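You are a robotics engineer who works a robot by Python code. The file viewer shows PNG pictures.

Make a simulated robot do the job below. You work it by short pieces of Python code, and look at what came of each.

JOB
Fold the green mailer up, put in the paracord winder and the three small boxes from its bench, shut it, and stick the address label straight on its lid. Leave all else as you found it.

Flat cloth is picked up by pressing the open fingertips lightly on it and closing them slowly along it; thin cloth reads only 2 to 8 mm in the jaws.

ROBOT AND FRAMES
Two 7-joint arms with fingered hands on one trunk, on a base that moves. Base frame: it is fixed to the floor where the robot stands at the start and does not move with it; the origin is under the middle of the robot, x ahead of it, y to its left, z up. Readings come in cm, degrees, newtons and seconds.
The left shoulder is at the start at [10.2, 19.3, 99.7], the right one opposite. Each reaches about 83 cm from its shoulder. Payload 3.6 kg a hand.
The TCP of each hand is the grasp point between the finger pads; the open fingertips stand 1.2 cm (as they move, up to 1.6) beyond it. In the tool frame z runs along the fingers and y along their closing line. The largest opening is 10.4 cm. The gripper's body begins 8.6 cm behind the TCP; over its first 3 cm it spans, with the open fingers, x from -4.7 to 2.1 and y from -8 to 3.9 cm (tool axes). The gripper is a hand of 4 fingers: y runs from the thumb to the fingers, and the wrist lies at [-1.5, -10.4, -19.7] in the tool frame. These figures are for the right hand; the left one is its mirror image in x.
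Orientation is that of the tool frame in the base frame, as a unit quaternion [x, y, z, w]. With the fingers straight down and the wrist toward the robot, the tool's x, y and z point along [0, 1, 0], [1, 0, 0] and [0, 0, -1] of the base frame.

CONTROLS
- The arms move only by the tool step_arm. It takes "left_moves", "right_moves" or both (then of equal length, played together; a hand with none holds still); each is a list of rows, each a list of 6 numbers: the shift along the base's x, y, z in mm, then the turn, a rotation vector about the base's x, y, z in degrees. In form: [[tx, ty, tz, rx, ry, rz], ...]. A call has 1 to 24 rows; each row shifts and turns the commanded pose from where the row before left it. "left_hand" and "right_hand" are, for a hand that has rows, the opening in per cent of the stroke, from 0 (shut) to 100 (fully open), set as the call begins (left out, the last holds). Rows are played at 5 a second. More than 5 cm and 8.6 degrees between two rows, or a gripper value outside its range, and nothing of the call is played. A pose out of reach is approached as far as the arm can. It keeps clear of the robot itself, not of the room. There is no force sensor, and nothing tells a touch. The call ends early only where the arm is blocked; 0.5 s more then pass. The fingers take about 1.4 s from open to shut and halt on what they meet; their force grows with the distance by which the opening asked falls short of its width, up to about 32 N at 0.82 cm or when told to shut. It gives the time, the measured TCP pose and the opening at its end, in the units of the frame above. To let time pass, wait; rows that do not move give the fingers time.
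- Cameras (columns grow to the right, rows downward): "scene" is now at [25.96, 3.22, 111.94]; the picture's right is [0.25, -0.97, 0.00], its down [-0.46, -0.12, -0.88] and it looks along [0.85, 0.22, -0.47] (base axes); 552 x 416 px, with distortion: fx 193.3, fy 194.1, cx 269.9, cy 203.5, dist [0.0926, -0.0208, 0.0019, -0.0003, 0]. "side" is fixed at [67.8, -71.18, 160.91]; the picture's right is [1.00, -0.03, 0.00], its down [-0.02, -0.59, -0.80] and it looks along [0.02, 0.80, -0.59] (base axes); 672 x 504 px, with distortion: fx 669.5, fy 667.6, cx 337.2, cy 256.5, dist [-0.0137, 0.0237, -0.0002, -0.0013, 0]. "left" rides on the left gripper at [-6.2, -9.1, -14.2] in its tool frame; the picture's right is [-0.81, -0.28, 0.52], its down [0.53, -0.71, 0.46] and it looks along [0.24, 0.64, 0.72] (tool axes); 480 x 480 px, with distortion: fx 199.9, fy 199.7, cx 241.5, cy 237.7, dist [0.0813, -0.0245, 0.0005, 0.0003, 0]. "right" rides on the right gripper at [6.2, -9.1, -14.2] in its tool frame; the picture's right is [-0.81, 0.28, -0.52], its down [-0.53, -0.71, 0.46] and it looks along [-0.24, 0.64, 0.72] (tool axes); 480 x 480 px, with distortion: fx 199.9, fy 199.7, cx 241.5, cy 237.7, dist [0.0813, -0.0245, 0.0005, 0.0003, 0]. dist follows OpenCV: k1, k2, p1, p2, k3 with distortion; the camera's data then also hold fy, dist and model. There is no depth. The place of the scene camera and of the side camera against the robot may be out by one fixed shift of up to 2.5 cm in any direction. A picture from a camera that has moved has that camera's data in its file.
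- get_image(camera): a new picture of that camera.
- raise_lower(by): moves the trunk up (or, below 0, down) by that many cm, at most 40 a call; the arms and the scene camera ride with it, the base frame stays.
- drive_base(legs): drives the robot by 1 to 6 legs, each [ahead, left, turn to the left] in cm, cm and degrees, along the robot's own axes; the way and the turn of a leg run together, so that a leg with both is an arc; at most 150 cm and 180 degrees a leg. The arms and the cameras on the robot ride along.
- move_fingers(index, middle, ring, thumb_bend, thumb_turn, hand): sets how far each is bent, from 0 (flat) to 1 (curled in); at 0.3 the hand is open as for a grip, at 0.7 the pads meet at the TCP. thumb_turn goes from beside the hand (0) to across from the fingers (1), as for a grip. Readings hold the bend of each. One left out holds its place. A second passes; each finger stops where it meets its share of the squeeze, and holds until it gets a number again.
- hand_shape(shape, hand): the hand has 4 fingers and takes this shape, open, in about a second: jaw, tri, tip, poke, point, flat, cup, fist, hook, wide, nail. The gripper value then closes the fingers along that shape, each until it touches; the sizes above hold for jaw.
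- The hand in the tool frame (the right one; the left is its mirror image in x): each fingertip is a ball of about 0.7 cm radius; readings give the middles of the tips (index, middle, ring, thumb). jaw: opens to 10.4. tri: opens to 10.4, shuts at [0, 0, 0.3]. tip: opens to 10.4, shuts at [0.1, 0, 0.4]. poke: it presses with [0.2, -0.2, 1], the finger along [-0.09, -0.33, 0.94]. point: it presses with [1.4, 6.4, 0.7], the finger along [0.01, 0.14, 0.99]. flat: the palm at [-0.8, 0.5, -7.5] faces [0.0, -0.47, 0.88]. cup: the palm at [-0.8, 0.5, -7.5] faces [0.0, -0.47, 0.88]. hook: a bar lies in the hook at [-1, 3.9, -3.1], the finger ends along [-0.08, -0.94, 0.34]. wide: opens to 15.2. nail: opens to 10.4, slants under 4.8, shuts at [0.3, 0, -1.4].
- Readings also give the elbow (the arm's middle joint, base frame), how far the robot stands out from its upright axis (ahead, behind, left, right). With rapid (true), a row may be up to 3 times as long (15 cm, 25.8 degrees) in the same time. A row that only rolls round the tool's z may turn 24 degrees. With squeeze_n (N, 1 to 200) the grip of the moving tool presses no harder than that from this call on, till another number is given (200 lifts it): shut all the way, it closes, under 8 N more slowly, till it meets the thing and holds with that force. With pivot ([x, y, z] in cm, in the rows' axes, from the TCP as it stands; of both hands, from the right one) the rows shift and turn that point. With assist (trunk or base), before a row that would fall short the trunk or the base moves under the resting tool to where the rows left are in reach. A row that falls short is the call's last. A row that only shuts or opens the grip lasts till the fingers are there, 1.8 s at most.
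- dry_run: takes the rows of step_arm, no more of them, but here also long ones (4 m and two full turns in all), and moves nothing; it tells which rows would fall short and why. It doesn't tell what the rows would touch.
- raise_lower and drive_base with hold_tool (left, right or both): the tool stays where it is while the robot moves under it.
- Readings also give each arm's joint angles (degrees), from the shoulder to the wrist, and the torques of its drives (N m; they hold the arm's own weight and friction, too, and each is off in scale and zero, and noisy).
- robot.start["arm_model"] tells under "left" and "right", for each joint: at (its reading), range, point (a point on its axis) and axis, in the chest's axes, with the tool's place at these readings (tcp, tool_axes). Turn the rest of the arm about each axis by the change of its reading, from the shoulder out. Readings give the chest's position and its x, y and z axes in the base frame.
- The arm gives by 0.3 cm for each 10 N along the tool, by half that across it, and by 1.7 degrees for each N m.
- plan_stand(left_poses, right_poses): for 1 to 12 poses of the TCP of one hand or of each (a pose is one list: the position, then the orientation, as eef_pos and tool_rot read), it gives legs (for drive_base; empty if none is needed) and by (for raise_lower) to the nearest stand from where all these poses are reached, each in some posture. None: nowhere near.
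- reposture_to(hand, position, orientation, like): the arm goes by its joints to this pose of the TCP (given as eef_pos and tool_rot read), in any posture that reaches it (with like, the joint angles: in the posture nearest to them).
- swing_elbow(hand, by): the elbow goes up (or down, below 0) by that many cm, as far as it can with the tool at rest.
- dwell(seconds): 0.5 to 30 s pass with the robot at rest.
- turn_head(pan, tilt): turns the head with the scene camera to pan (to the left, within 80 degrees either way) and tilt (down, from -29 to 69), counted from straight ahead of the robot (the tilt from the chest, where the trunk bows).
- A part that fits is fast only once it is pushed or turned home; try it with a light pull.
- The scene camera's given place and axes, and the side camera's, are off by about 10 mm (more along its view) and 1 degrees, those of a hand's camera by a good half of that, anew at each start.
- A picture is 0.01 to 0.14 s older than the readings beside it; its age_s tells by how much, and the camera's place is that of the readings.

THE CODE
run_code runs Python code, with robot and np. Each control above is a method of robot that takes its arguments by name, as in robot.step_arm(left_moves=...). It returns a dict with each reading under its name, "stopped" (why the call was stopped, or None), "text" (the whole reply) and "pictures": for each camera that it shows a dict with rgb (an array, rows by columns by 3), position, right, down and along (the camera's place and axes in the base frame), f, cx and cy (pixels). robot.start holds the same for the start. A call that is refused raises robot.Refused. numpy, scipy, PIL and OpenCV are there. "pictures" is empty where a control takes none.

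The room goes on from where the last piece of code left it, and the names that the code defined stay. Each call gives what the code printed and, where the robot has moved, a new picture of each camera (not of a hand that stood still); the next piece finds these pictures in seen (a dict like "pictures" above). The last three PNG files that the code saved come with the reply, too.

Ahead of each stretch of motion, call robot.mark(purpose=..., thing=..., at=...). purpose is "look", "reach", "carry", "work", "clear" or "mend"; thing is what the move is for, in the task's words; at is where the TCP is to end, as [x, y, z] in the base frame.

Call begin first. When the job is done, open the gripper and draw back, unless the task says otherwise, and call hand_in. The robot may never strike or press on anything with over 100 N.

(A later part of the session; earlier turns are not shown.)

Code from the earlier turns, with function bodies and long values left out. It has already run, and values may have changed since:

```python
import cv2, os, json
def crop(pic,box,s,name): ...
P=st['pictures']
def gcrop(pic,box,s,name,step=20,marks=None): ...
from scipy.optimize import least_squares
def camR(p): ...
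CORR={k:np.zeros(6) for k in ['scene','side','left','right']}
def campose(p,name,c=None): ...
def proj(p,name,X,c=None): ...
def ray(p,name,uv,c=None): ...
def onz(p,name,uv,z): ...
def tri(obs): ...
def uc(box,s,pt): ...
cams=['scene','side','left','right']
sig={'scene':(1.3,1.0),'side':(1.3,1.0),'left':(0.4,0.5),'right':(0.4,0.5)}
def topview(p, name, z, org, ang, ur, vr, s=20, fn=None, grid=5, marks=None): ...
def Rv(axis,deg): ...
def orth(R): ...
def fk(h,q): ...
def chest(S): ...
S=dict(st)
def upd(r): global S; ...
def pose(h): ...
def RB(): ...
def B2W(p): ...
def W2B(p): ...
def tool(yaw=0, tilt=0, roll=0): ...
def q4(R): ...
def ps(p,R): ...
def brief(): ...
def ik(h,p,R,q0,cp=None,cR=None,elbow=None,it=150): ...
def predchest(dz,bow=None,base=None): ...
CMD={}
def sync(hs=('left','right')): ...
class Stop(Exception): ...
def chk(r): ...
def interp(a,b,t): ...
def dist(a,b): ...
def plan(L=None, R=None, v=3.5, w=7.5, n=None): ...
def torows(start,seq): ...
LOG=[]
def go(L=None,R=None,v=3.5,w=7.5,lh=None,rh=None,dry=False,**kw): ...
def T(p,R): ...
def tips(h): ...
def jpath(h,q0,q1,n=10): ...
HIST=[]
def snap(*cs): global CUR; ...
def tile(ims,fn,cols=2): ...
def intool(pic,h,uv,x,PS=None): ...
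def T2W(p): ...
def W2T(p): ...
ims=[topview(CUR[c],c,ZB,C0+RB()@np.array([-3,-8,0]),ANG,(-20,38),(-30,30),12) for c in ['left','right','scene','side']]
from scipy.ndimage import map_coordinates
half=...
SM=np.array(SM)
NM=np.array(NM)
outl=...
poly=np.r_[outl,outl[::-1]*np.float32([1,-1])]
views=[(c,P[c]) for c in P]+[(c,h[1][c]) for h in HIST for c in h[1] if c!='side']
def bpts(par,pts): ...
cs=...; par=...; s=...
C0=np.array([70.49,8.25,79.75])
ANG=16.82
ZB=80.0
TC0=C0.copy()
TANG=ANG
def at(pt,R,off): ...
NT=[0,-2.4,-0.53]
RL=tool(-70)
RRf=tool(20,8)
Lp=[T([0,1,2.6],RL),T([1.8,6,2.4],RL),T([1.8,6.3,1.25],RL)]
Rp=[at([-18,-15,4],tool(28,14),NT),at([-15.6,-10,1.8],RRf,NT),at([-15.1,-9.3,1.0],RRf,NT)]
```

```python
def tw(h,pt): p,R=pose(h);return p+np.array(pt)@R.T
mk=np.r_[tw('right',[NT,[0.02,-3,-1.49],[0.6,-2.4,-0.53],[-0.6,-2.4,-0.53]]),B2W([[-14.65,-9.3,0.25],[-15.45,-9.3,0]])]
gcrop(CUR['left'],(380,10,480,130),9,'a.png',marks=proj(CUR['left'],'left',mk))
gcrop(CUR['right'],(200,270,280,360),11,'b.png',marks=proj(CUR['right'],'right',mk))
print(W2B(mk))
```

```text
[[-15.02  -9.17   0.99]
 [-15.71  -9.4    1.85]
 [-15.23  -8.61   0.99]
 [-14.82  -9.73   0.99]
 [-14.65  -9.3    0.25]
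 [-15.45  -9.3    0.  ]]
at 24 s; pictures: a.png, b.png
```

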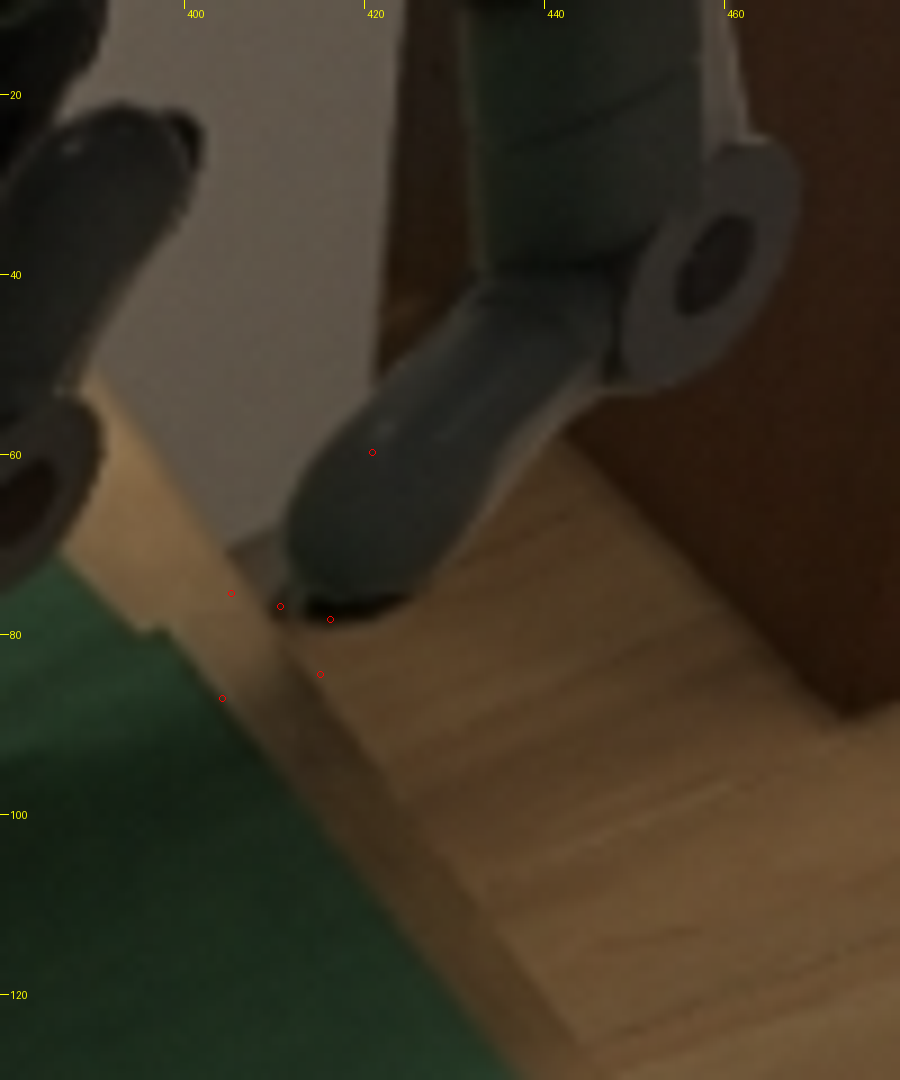

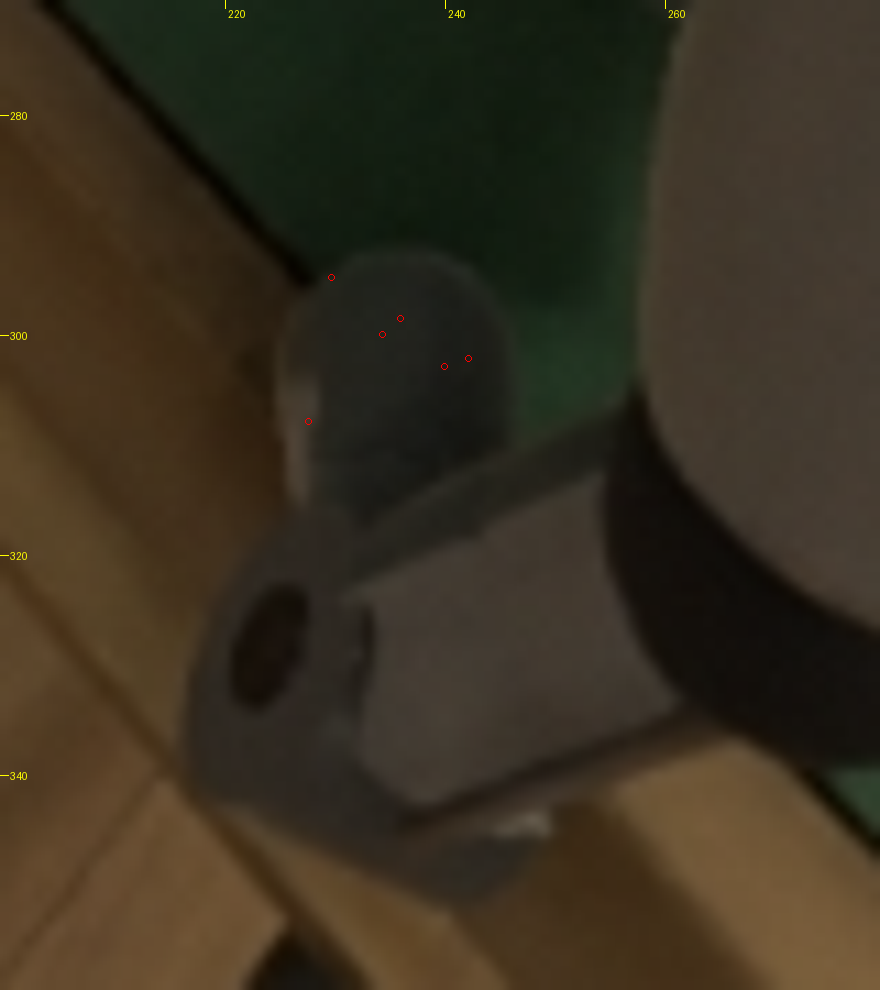

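```python
p,R=pose('right')
X,e=tri([(CUR['left'],'left',np.array([419.5,67.])),(CUR['right'],'right',np.array([235.8,302.]))]);print('ball',R.T@(X-p),W2B(X),e)
X,e=tri([(CUR['left'],'left',uc((380,10),9,(715,265))),(CUR['right'],'right',uc((200,270),11,(270,648)))]);print('IP',R.T@(X-p),W2B(X),e)
t,d=ray(CUR['left'],'left',[(418.5,77.5)]);t=R.T@(t-p);d=d[0]@R
for x in [-0.3,0,0.3]: Y=t+d*(x-t[0])/d[0];print(Y,W2B(p+R@Y))
print(S['right_fingertips'])
```

```text
ball [ 0.15 -2.9  -1.04] [-15.6   -9.22   1.42] [0.0, 0.0]
IP [ 0.8  -5.2  -1.93] [-18.09  -9.44   1.98] [0.5, 0.6]
[-0.3  -3.48  0.15] [-15.83  -9.79   0.16]
[ 0.   -3.18 -0.06] [-15.69  -9.42   0.41]
[ 0.3  -2.89 -0.28] [-15.55  -9.04   0.67]
[[0.07, 3.05, -1.39], [-0.91, -0.39, -4.73], [-2.52, -0.72, -5.52], [0.02, -3.1, -1.47]]
at 24 s; pictures: none, as the robot has not moved
```

```python
RRf=tool(15,8)
try:
    go(R=[at([-14.7,-12.4,0.8],RRf,NT),at([-14.7,-12.4,0.1],RRf,NT)],v=[3,0.4]);brief()
except Stop: brief()
print('nail',W2B(tw('right',NT)),S['right_fingertips'],S['right_joint torques'],LOG[-2]['right_joint torques'])
snap()
mk=np.r_[tw('right',[NT,[0.02,-3,-1.49]]),B2W([[-14.35,-12.4,0.25],[-15.5,-12.4,0]])]
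gcrop(CUR['left'],(350,10,450,130),9,'a.png',marks=proj(CUR['left'],'left',mk))
```

```text
t 24.9 stop None robot [25.39, -12.32, 16.0] chest [26.31, -12.37, 128.75] bow 13.7
left B [2.01 6.13 1.76] w 5.24 jaw q [53.9, 31.8, -50.9, 67.0, 80.7, -56.2, -56.9] elbow [-26.32  26.23  28.48]
right B [-12.47 -11.75  -0.05] w 4.53 nail q [49.5, 37.7, -89.6, 111.4, -9.0, -62.4, 80.6] elbow [-31.38 -43.36  26.87]
nail [-14.84 -12.39   0.15] [[0.07, 3.05, -1.39], [-0.91, -0.39, -4.73], [-2.52, -0.72, -5.52], [0.02, -3.1, -1.47]] [8.13, 2.01, 4.42, 4.07, -0.56, -0.11, -0.02] [7.86, 0.86, 4.85, 4.65, -0.73, 0.01, 0.07]
at 25 s; pictures: scene, right, side, a.png
```

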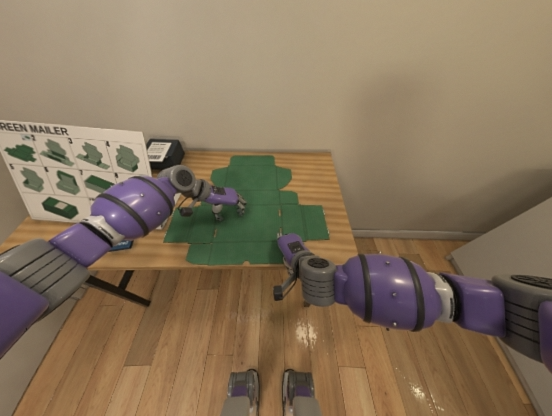

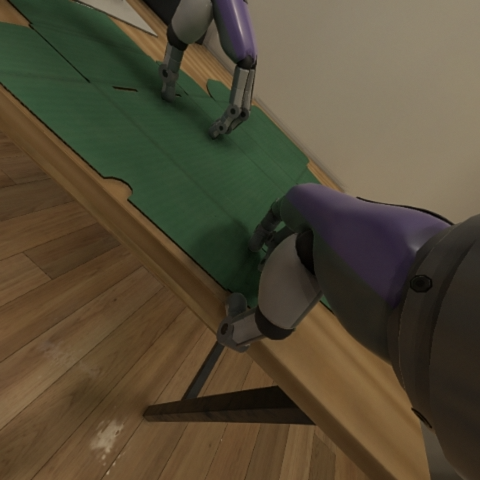

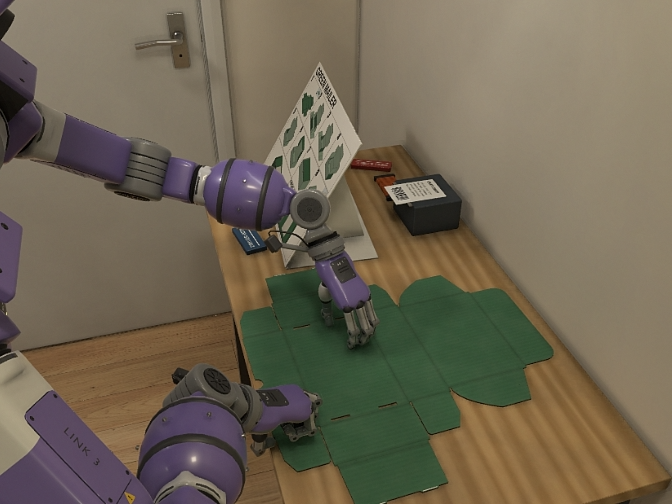

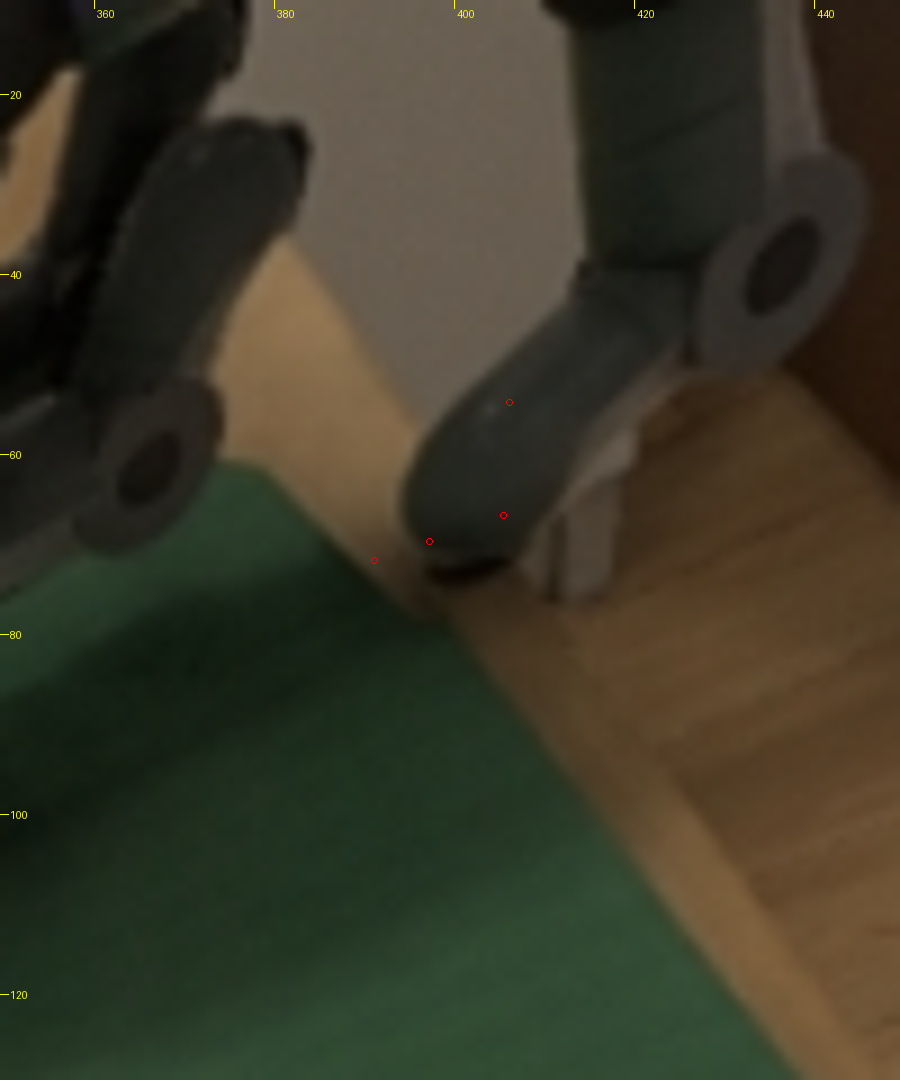

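```python
try:
    go(R=[at([-14.65,-12.4,-0.22],RRf,NT)],v=0.4)
except Stop: brief()
print('nail',W2B(tw('right',NT)),S['right_fingertips'],S['right_joint torques'])
snap()
mk=np.r_[tw('right',[NT,[0.02,-3,-1.49]]),B2W([[-14.35,-12.4,0.25],[-15.5,-12.4,0]])]
gcrop(CUR['left'],(350,10,450,130),9,'a.png',marks=proj(CUR['left'],'left',mk))
```

```text
nail [-14.72 -12.31   0.23] [[0.07, 3.05, -1.39], [-0.91, -0.39, -4.73], [-2.52, -0.72, -5.52], [0.02, -3.1, -1.47]] [6.81, 2.12, 3.3, 2.24, -0.26, -0.17, -0.03]
at 26 s; pictures: scene, side, a.png
```

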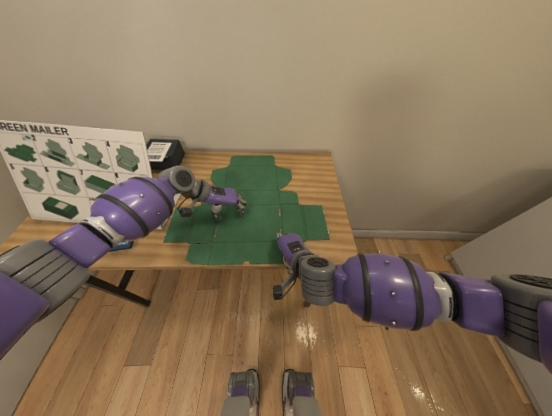

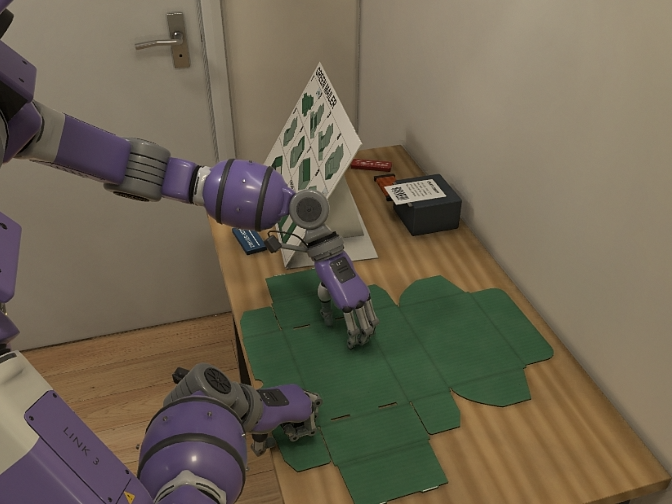

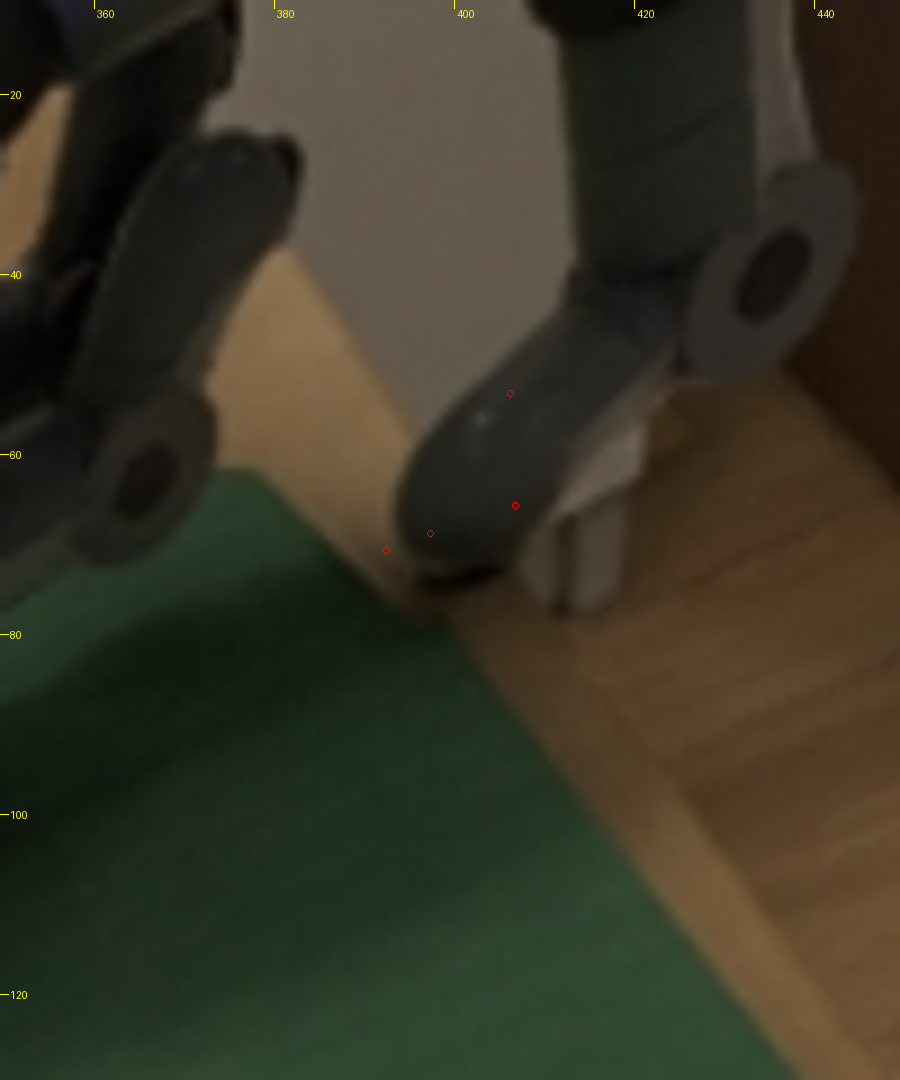

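```python
robot.mark(purpose='work',thing='green mailer front wall',at=at([-5.5,-9,6],RRf,NT)[0].tolist())
try:
    go(R=[at([-13.8,-12.4,-0.1],RRf,NT)],v=0.3)
except Stop: brief()
print('nail',W2B(tw('right',NT)),S['right_fingertips'],S['right_joint torques'])
snap()
mk=np.r_[tw('right',[NT,[0.02,-3,-1.49]]),B2W([[-14.35,-12.4,0.25],[-15.5,-12.4,0]])]
gcrop(CUR['left'],(350,10,450,130),9,'a.png',marks=proj(CUR['left'],'left',mk))
gcrop(CUR['right'],(150,220,330,380),6,'b.png',marks=proj(CUR['right'],'right',mk))
```

```text
nail [-13.94 -12.3    0.09] [[0.07, 3.05, -1.39], [-0.91, -0.39, -4.73], [-2.52, -0.72, -5.52], [0.02, -3.1, -1.47]] [8.59, 2.16, 5.02, 3.0, -0.8, 0.13, 0.02]
at 27 s; pictures: scene, right, side, a.png, b.png
```

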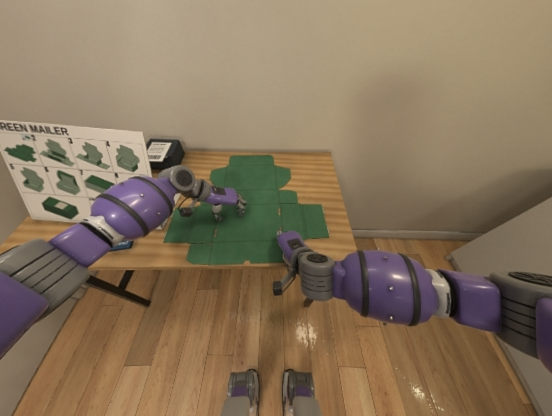

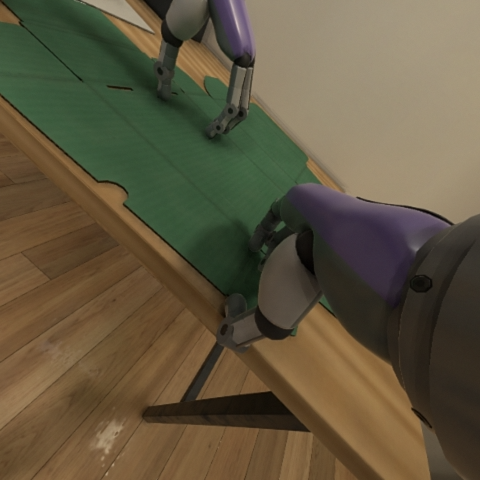

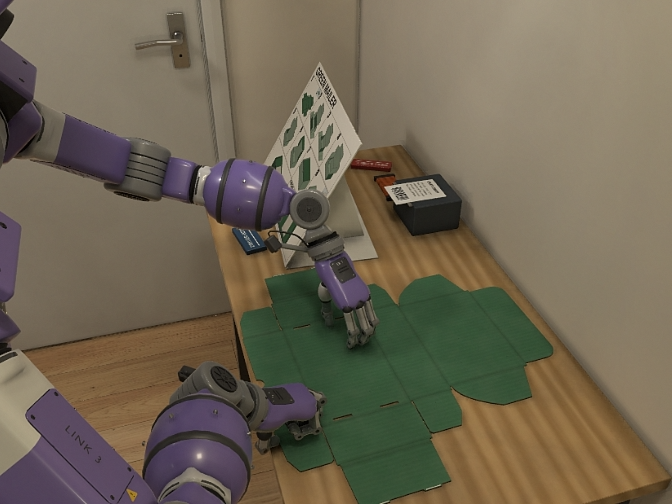

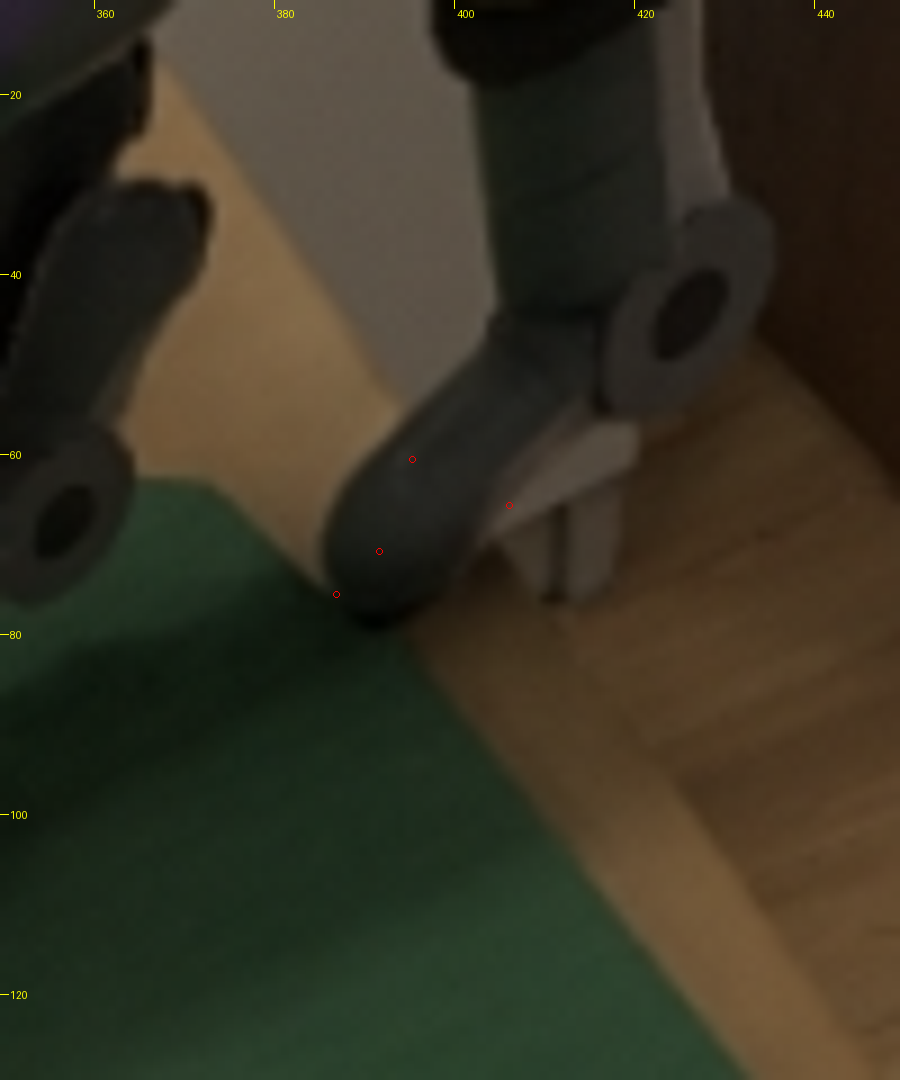

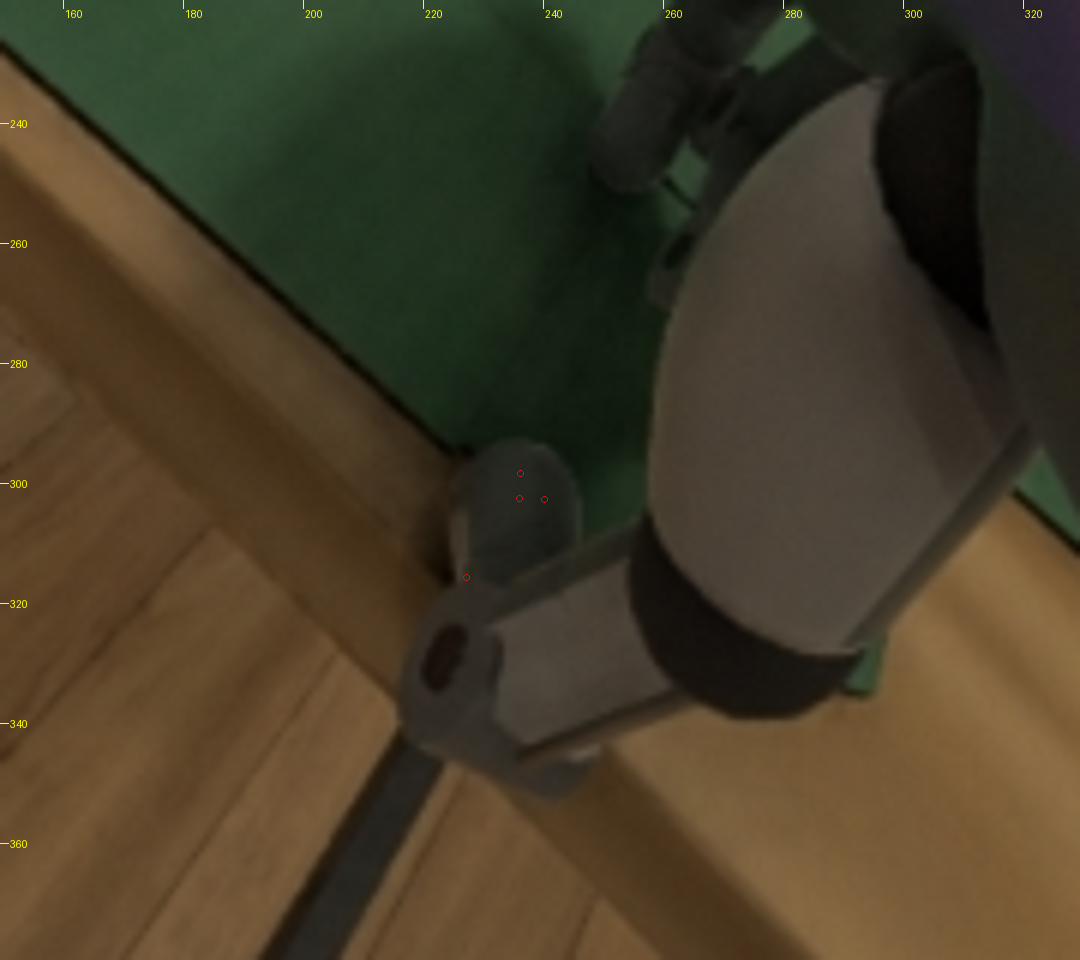

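```python
def arcF(th,r,hu=-6.95,v=-12.4): return [hu-r*np.cos(np.radians(th)),v,r*np.sin(np.radians(th))]
try:
    go(R=[at(arcF(t,r),RRf,NT) for t,r in [(3,6.8),(7,6.75),(12,6.7),(18,6.68),(24,6.65)]],v=1)
except Stop: brief()
print('nail',W2B(tw('right',NT)),S['right_fingertips'],S['right_joint torques'])
snap()
gcrop(CUR['left'],(300,0,480,180),5,'a.png')
gcrop(CUR['right'],(150,220,330,380),6,'b.png')
```

```text
nail [-13.15 -12.25   2.95] [[0.07, 3.05, -1.39], [-0.91, -0.39, -4.73], [-2.52, -0.72, -5.52], [0.08, -3.0, -1.39]] [8.56, 2.39, 5.18, 4.53, -0.57, 0.04, 0.04]
at 28 s; pictures: scene, right, side, a.png, b.png
```

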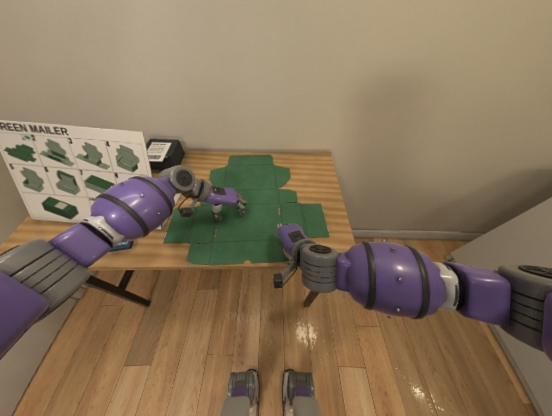

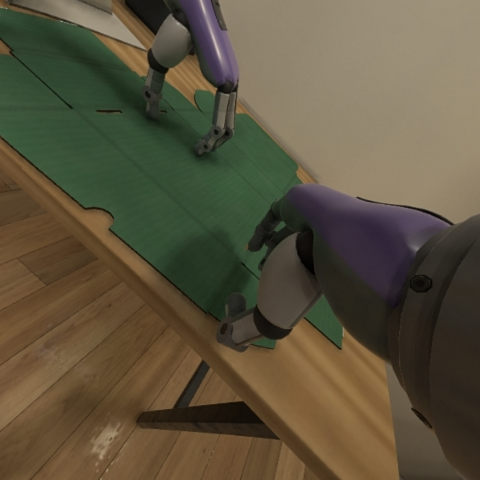

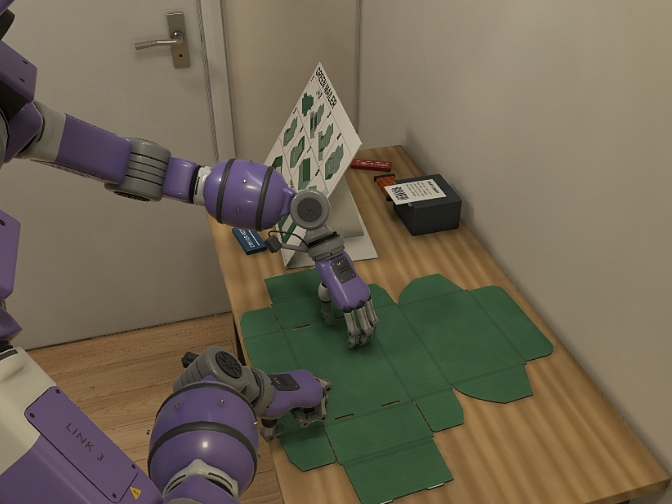

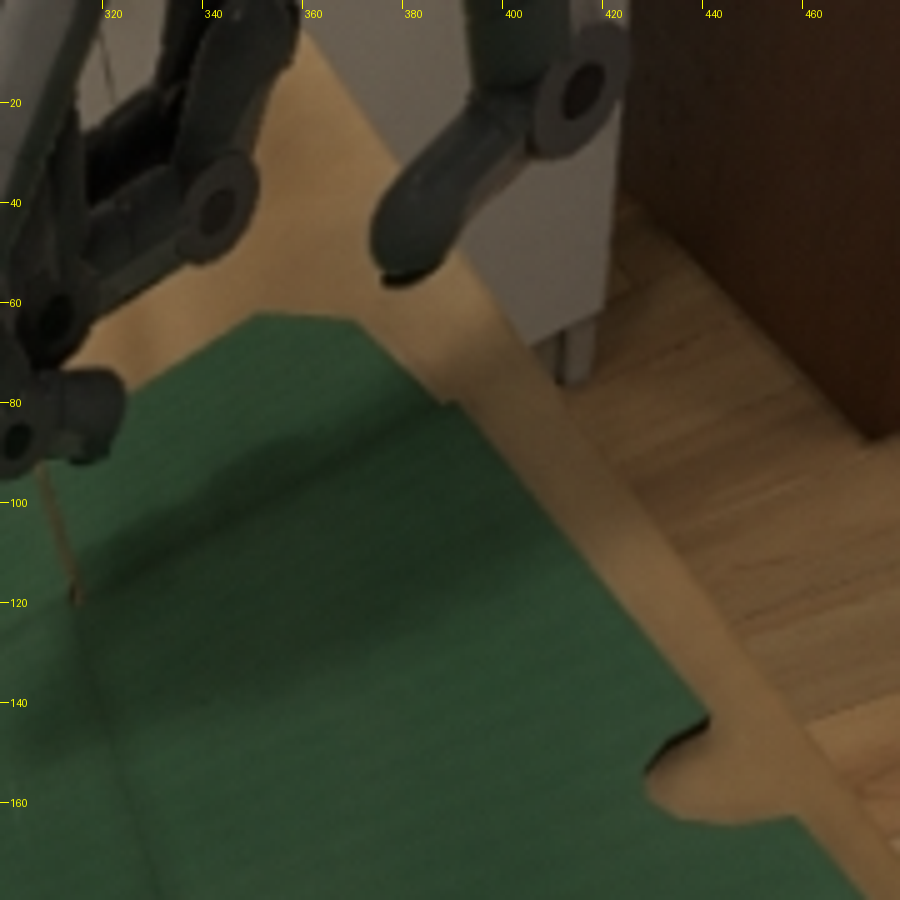

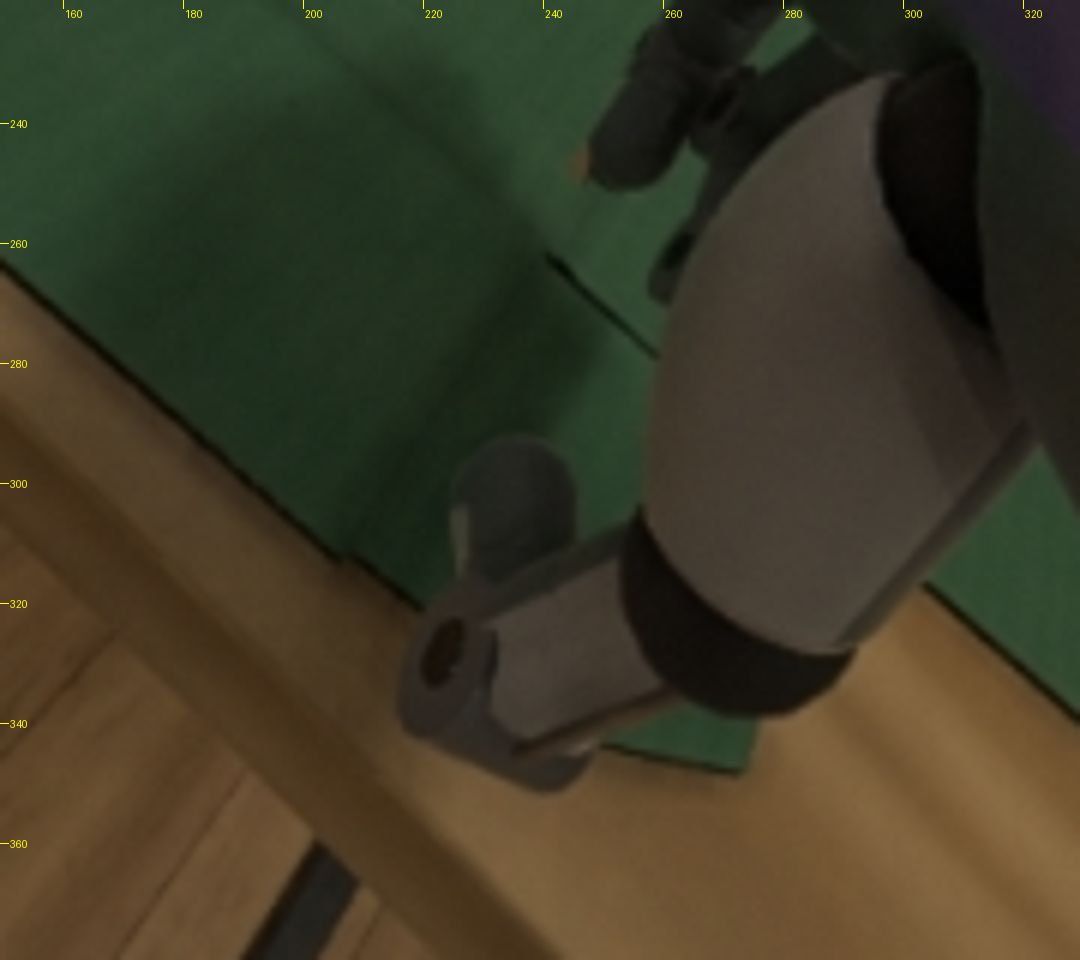

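```python
def t2(a,b,la='left',lb='right'):
    X,e=tri([(CUR[la],la,a),(CUR[lb],lb,b)]);return W2B(X),e
bl=(300,0);br=(150,220)
print(t2(uc(bl,5,(457,401)),uc(br,6,(340,558))))
print(t2(uc(bl,5,(258,313)),uc(br,6,(745,770))))
print(t2(uc(bl,5,(78,602)),uc(br,6,(547,255))))
tile([topview(CUR[c],c,ZB,C0,ANG,(-20,38),(-30,30),12) for c in ['left','right','scene','side']],'a.png')
gcrop(CUR['right'],(0,0,260,290),4.5,'b.png')
```

```text
(array([-14.08, -11.56,  -0.09]), [0.6, 0.8])
(array([-12.09, -18.42,  -0.01]), [0.8, 1.0])
(array([ -6.95, -11.47,  -0.1 ]), [0.9, 0.9])
at 28 s; pictures: a.png, b.png
```

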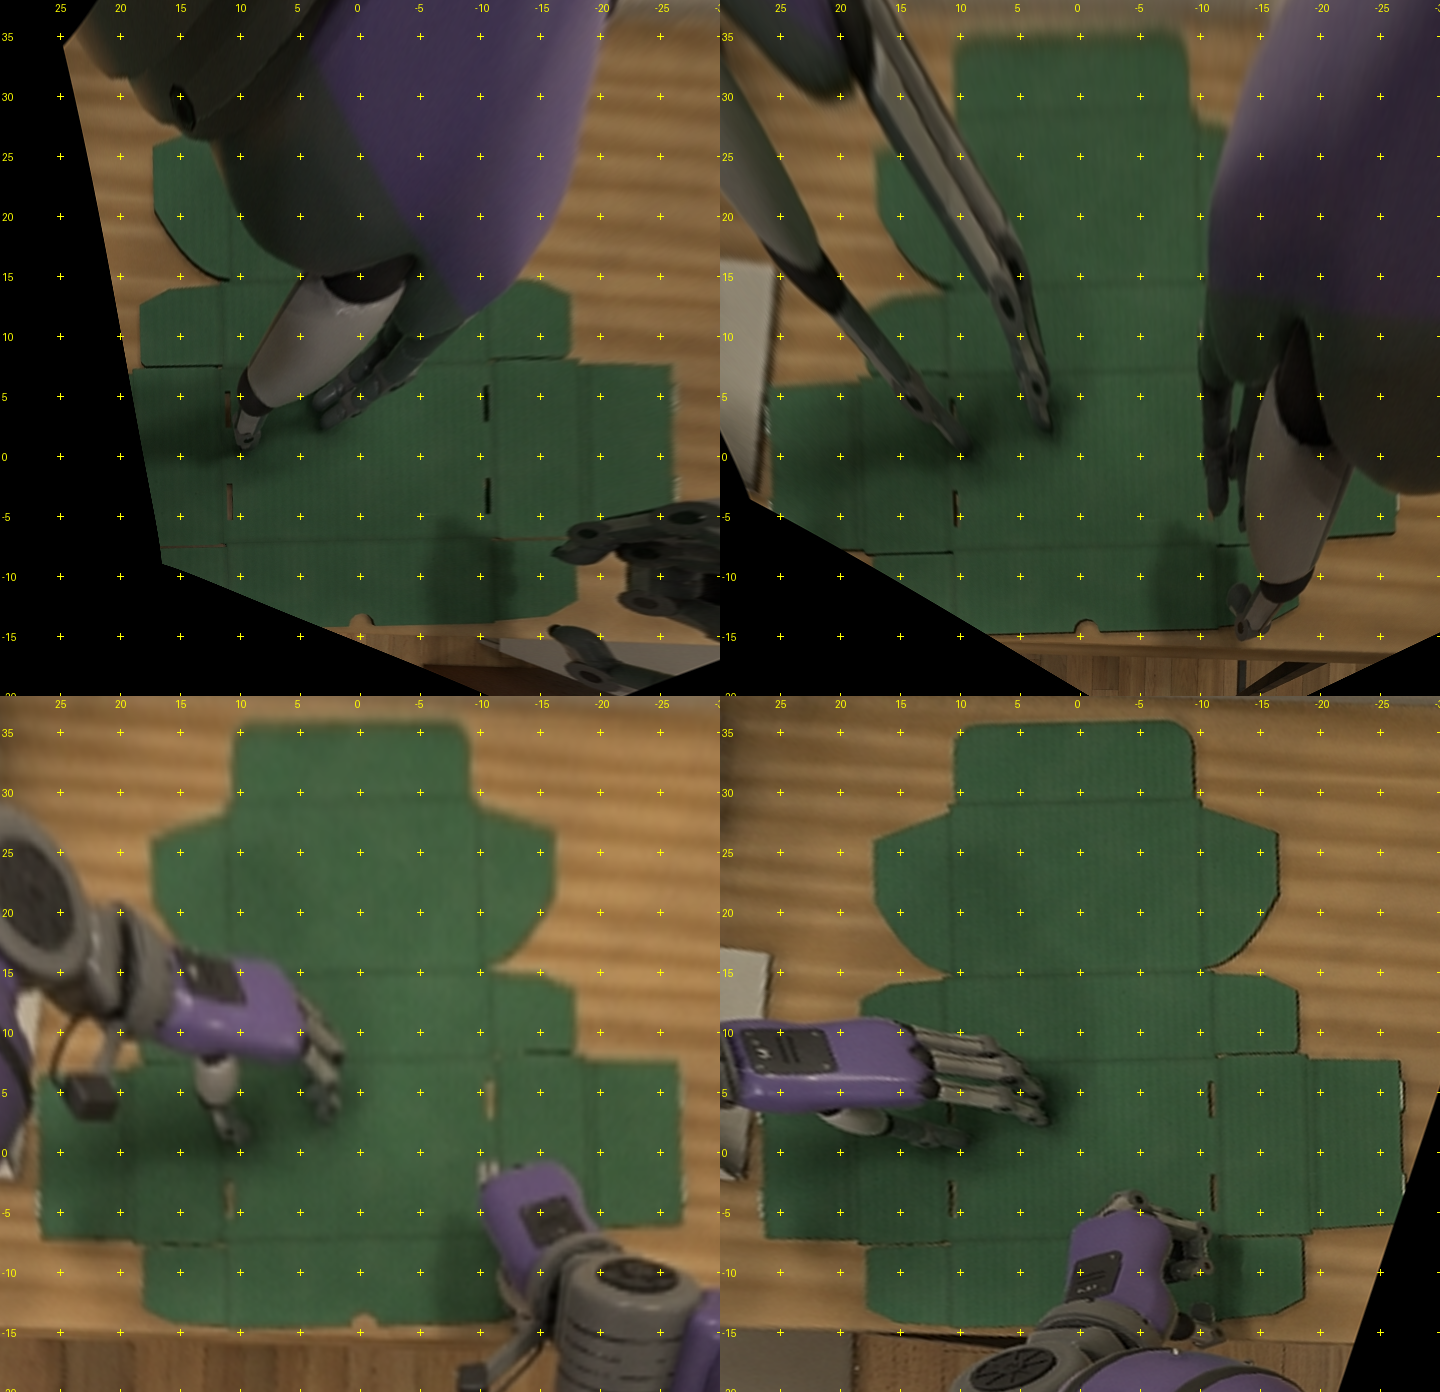

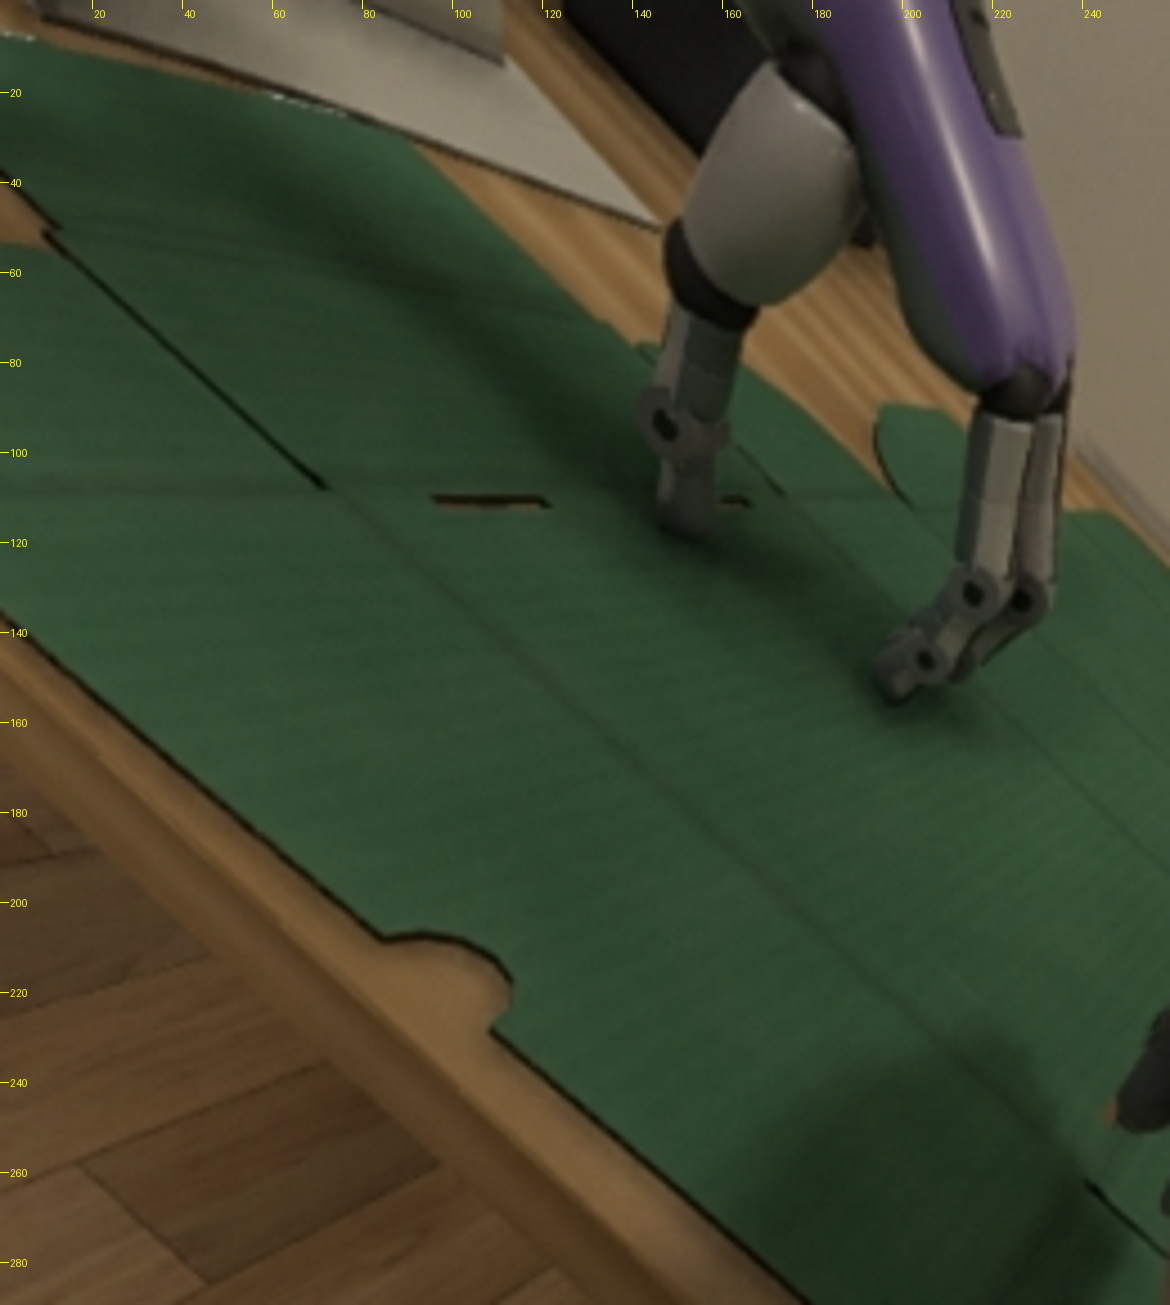

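```python
robot.mark(purpose='mend',thing='green mailer',at=B2W([1,7,0]).tolist())
try: chk(robot.hand_shape(shape='wide',hand='left'))
except Stop: pass
brief();print(S['left_fingertips'],S['left_bend']);print(tips('left'))
snap()
gcrop(CUR['right'],(110,0,280,170),6,'a.png')
for c,uv in [('scene',[(360,269),(331,151),(100,270)]),('right',[]),('side',[])]:
    if uv: print(W2B(onz(CUR[c],c,uv,79.9)))
tile([topview(HIST[i][1][c],c,79.9,C0,ANG,(-22,42),(-42,-2),12) for i,c in [(0,'left'),(0,'right'),(0,'scene'),(2,'left'),(2,'right'),(2,'side')]],'b.png',3)
```

```text
t 29.0 stop None robot [25.39, -12.32, 16.0] chest [26.53, -12.32, 128.66] bow 13.8
left B [1.81 6.12 1.42] w 14.84 wide q [53.5, 31.7, -50.8, 66.8, 80.9, -55.8, -57.5] elbow [-26.26  26.37  27.98]
right B [-10.75 -11.61   2.79] w 4.42 nail q [52.3, 38.4, -87.4, 114.0, -4.2, -64.1, 77.3] elbow [-30.68 -43.63  27.63]
[[-0.62, 8.03, -1.44], [1.09, 8.15, -1.15], [2.85, 7.96, -1.27], [0.0, -8.26, -1.25]] [0.15, 0.16, 0.16, 0.0, 1.0]
[[ 3.96 -1.64  2.89]
 [ 5.61 -1.17  2.59]
 [ 7.2  -0.39  2.71]
 [-1.   13.89  2.64]]
[[-16.43 -33.64   0.15]
 [ 37.72 -36.38   0.15]
 [-14.89  41.12   0.15]]
at 29 s; pictures: scene, left, side, a.png, b.png
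```

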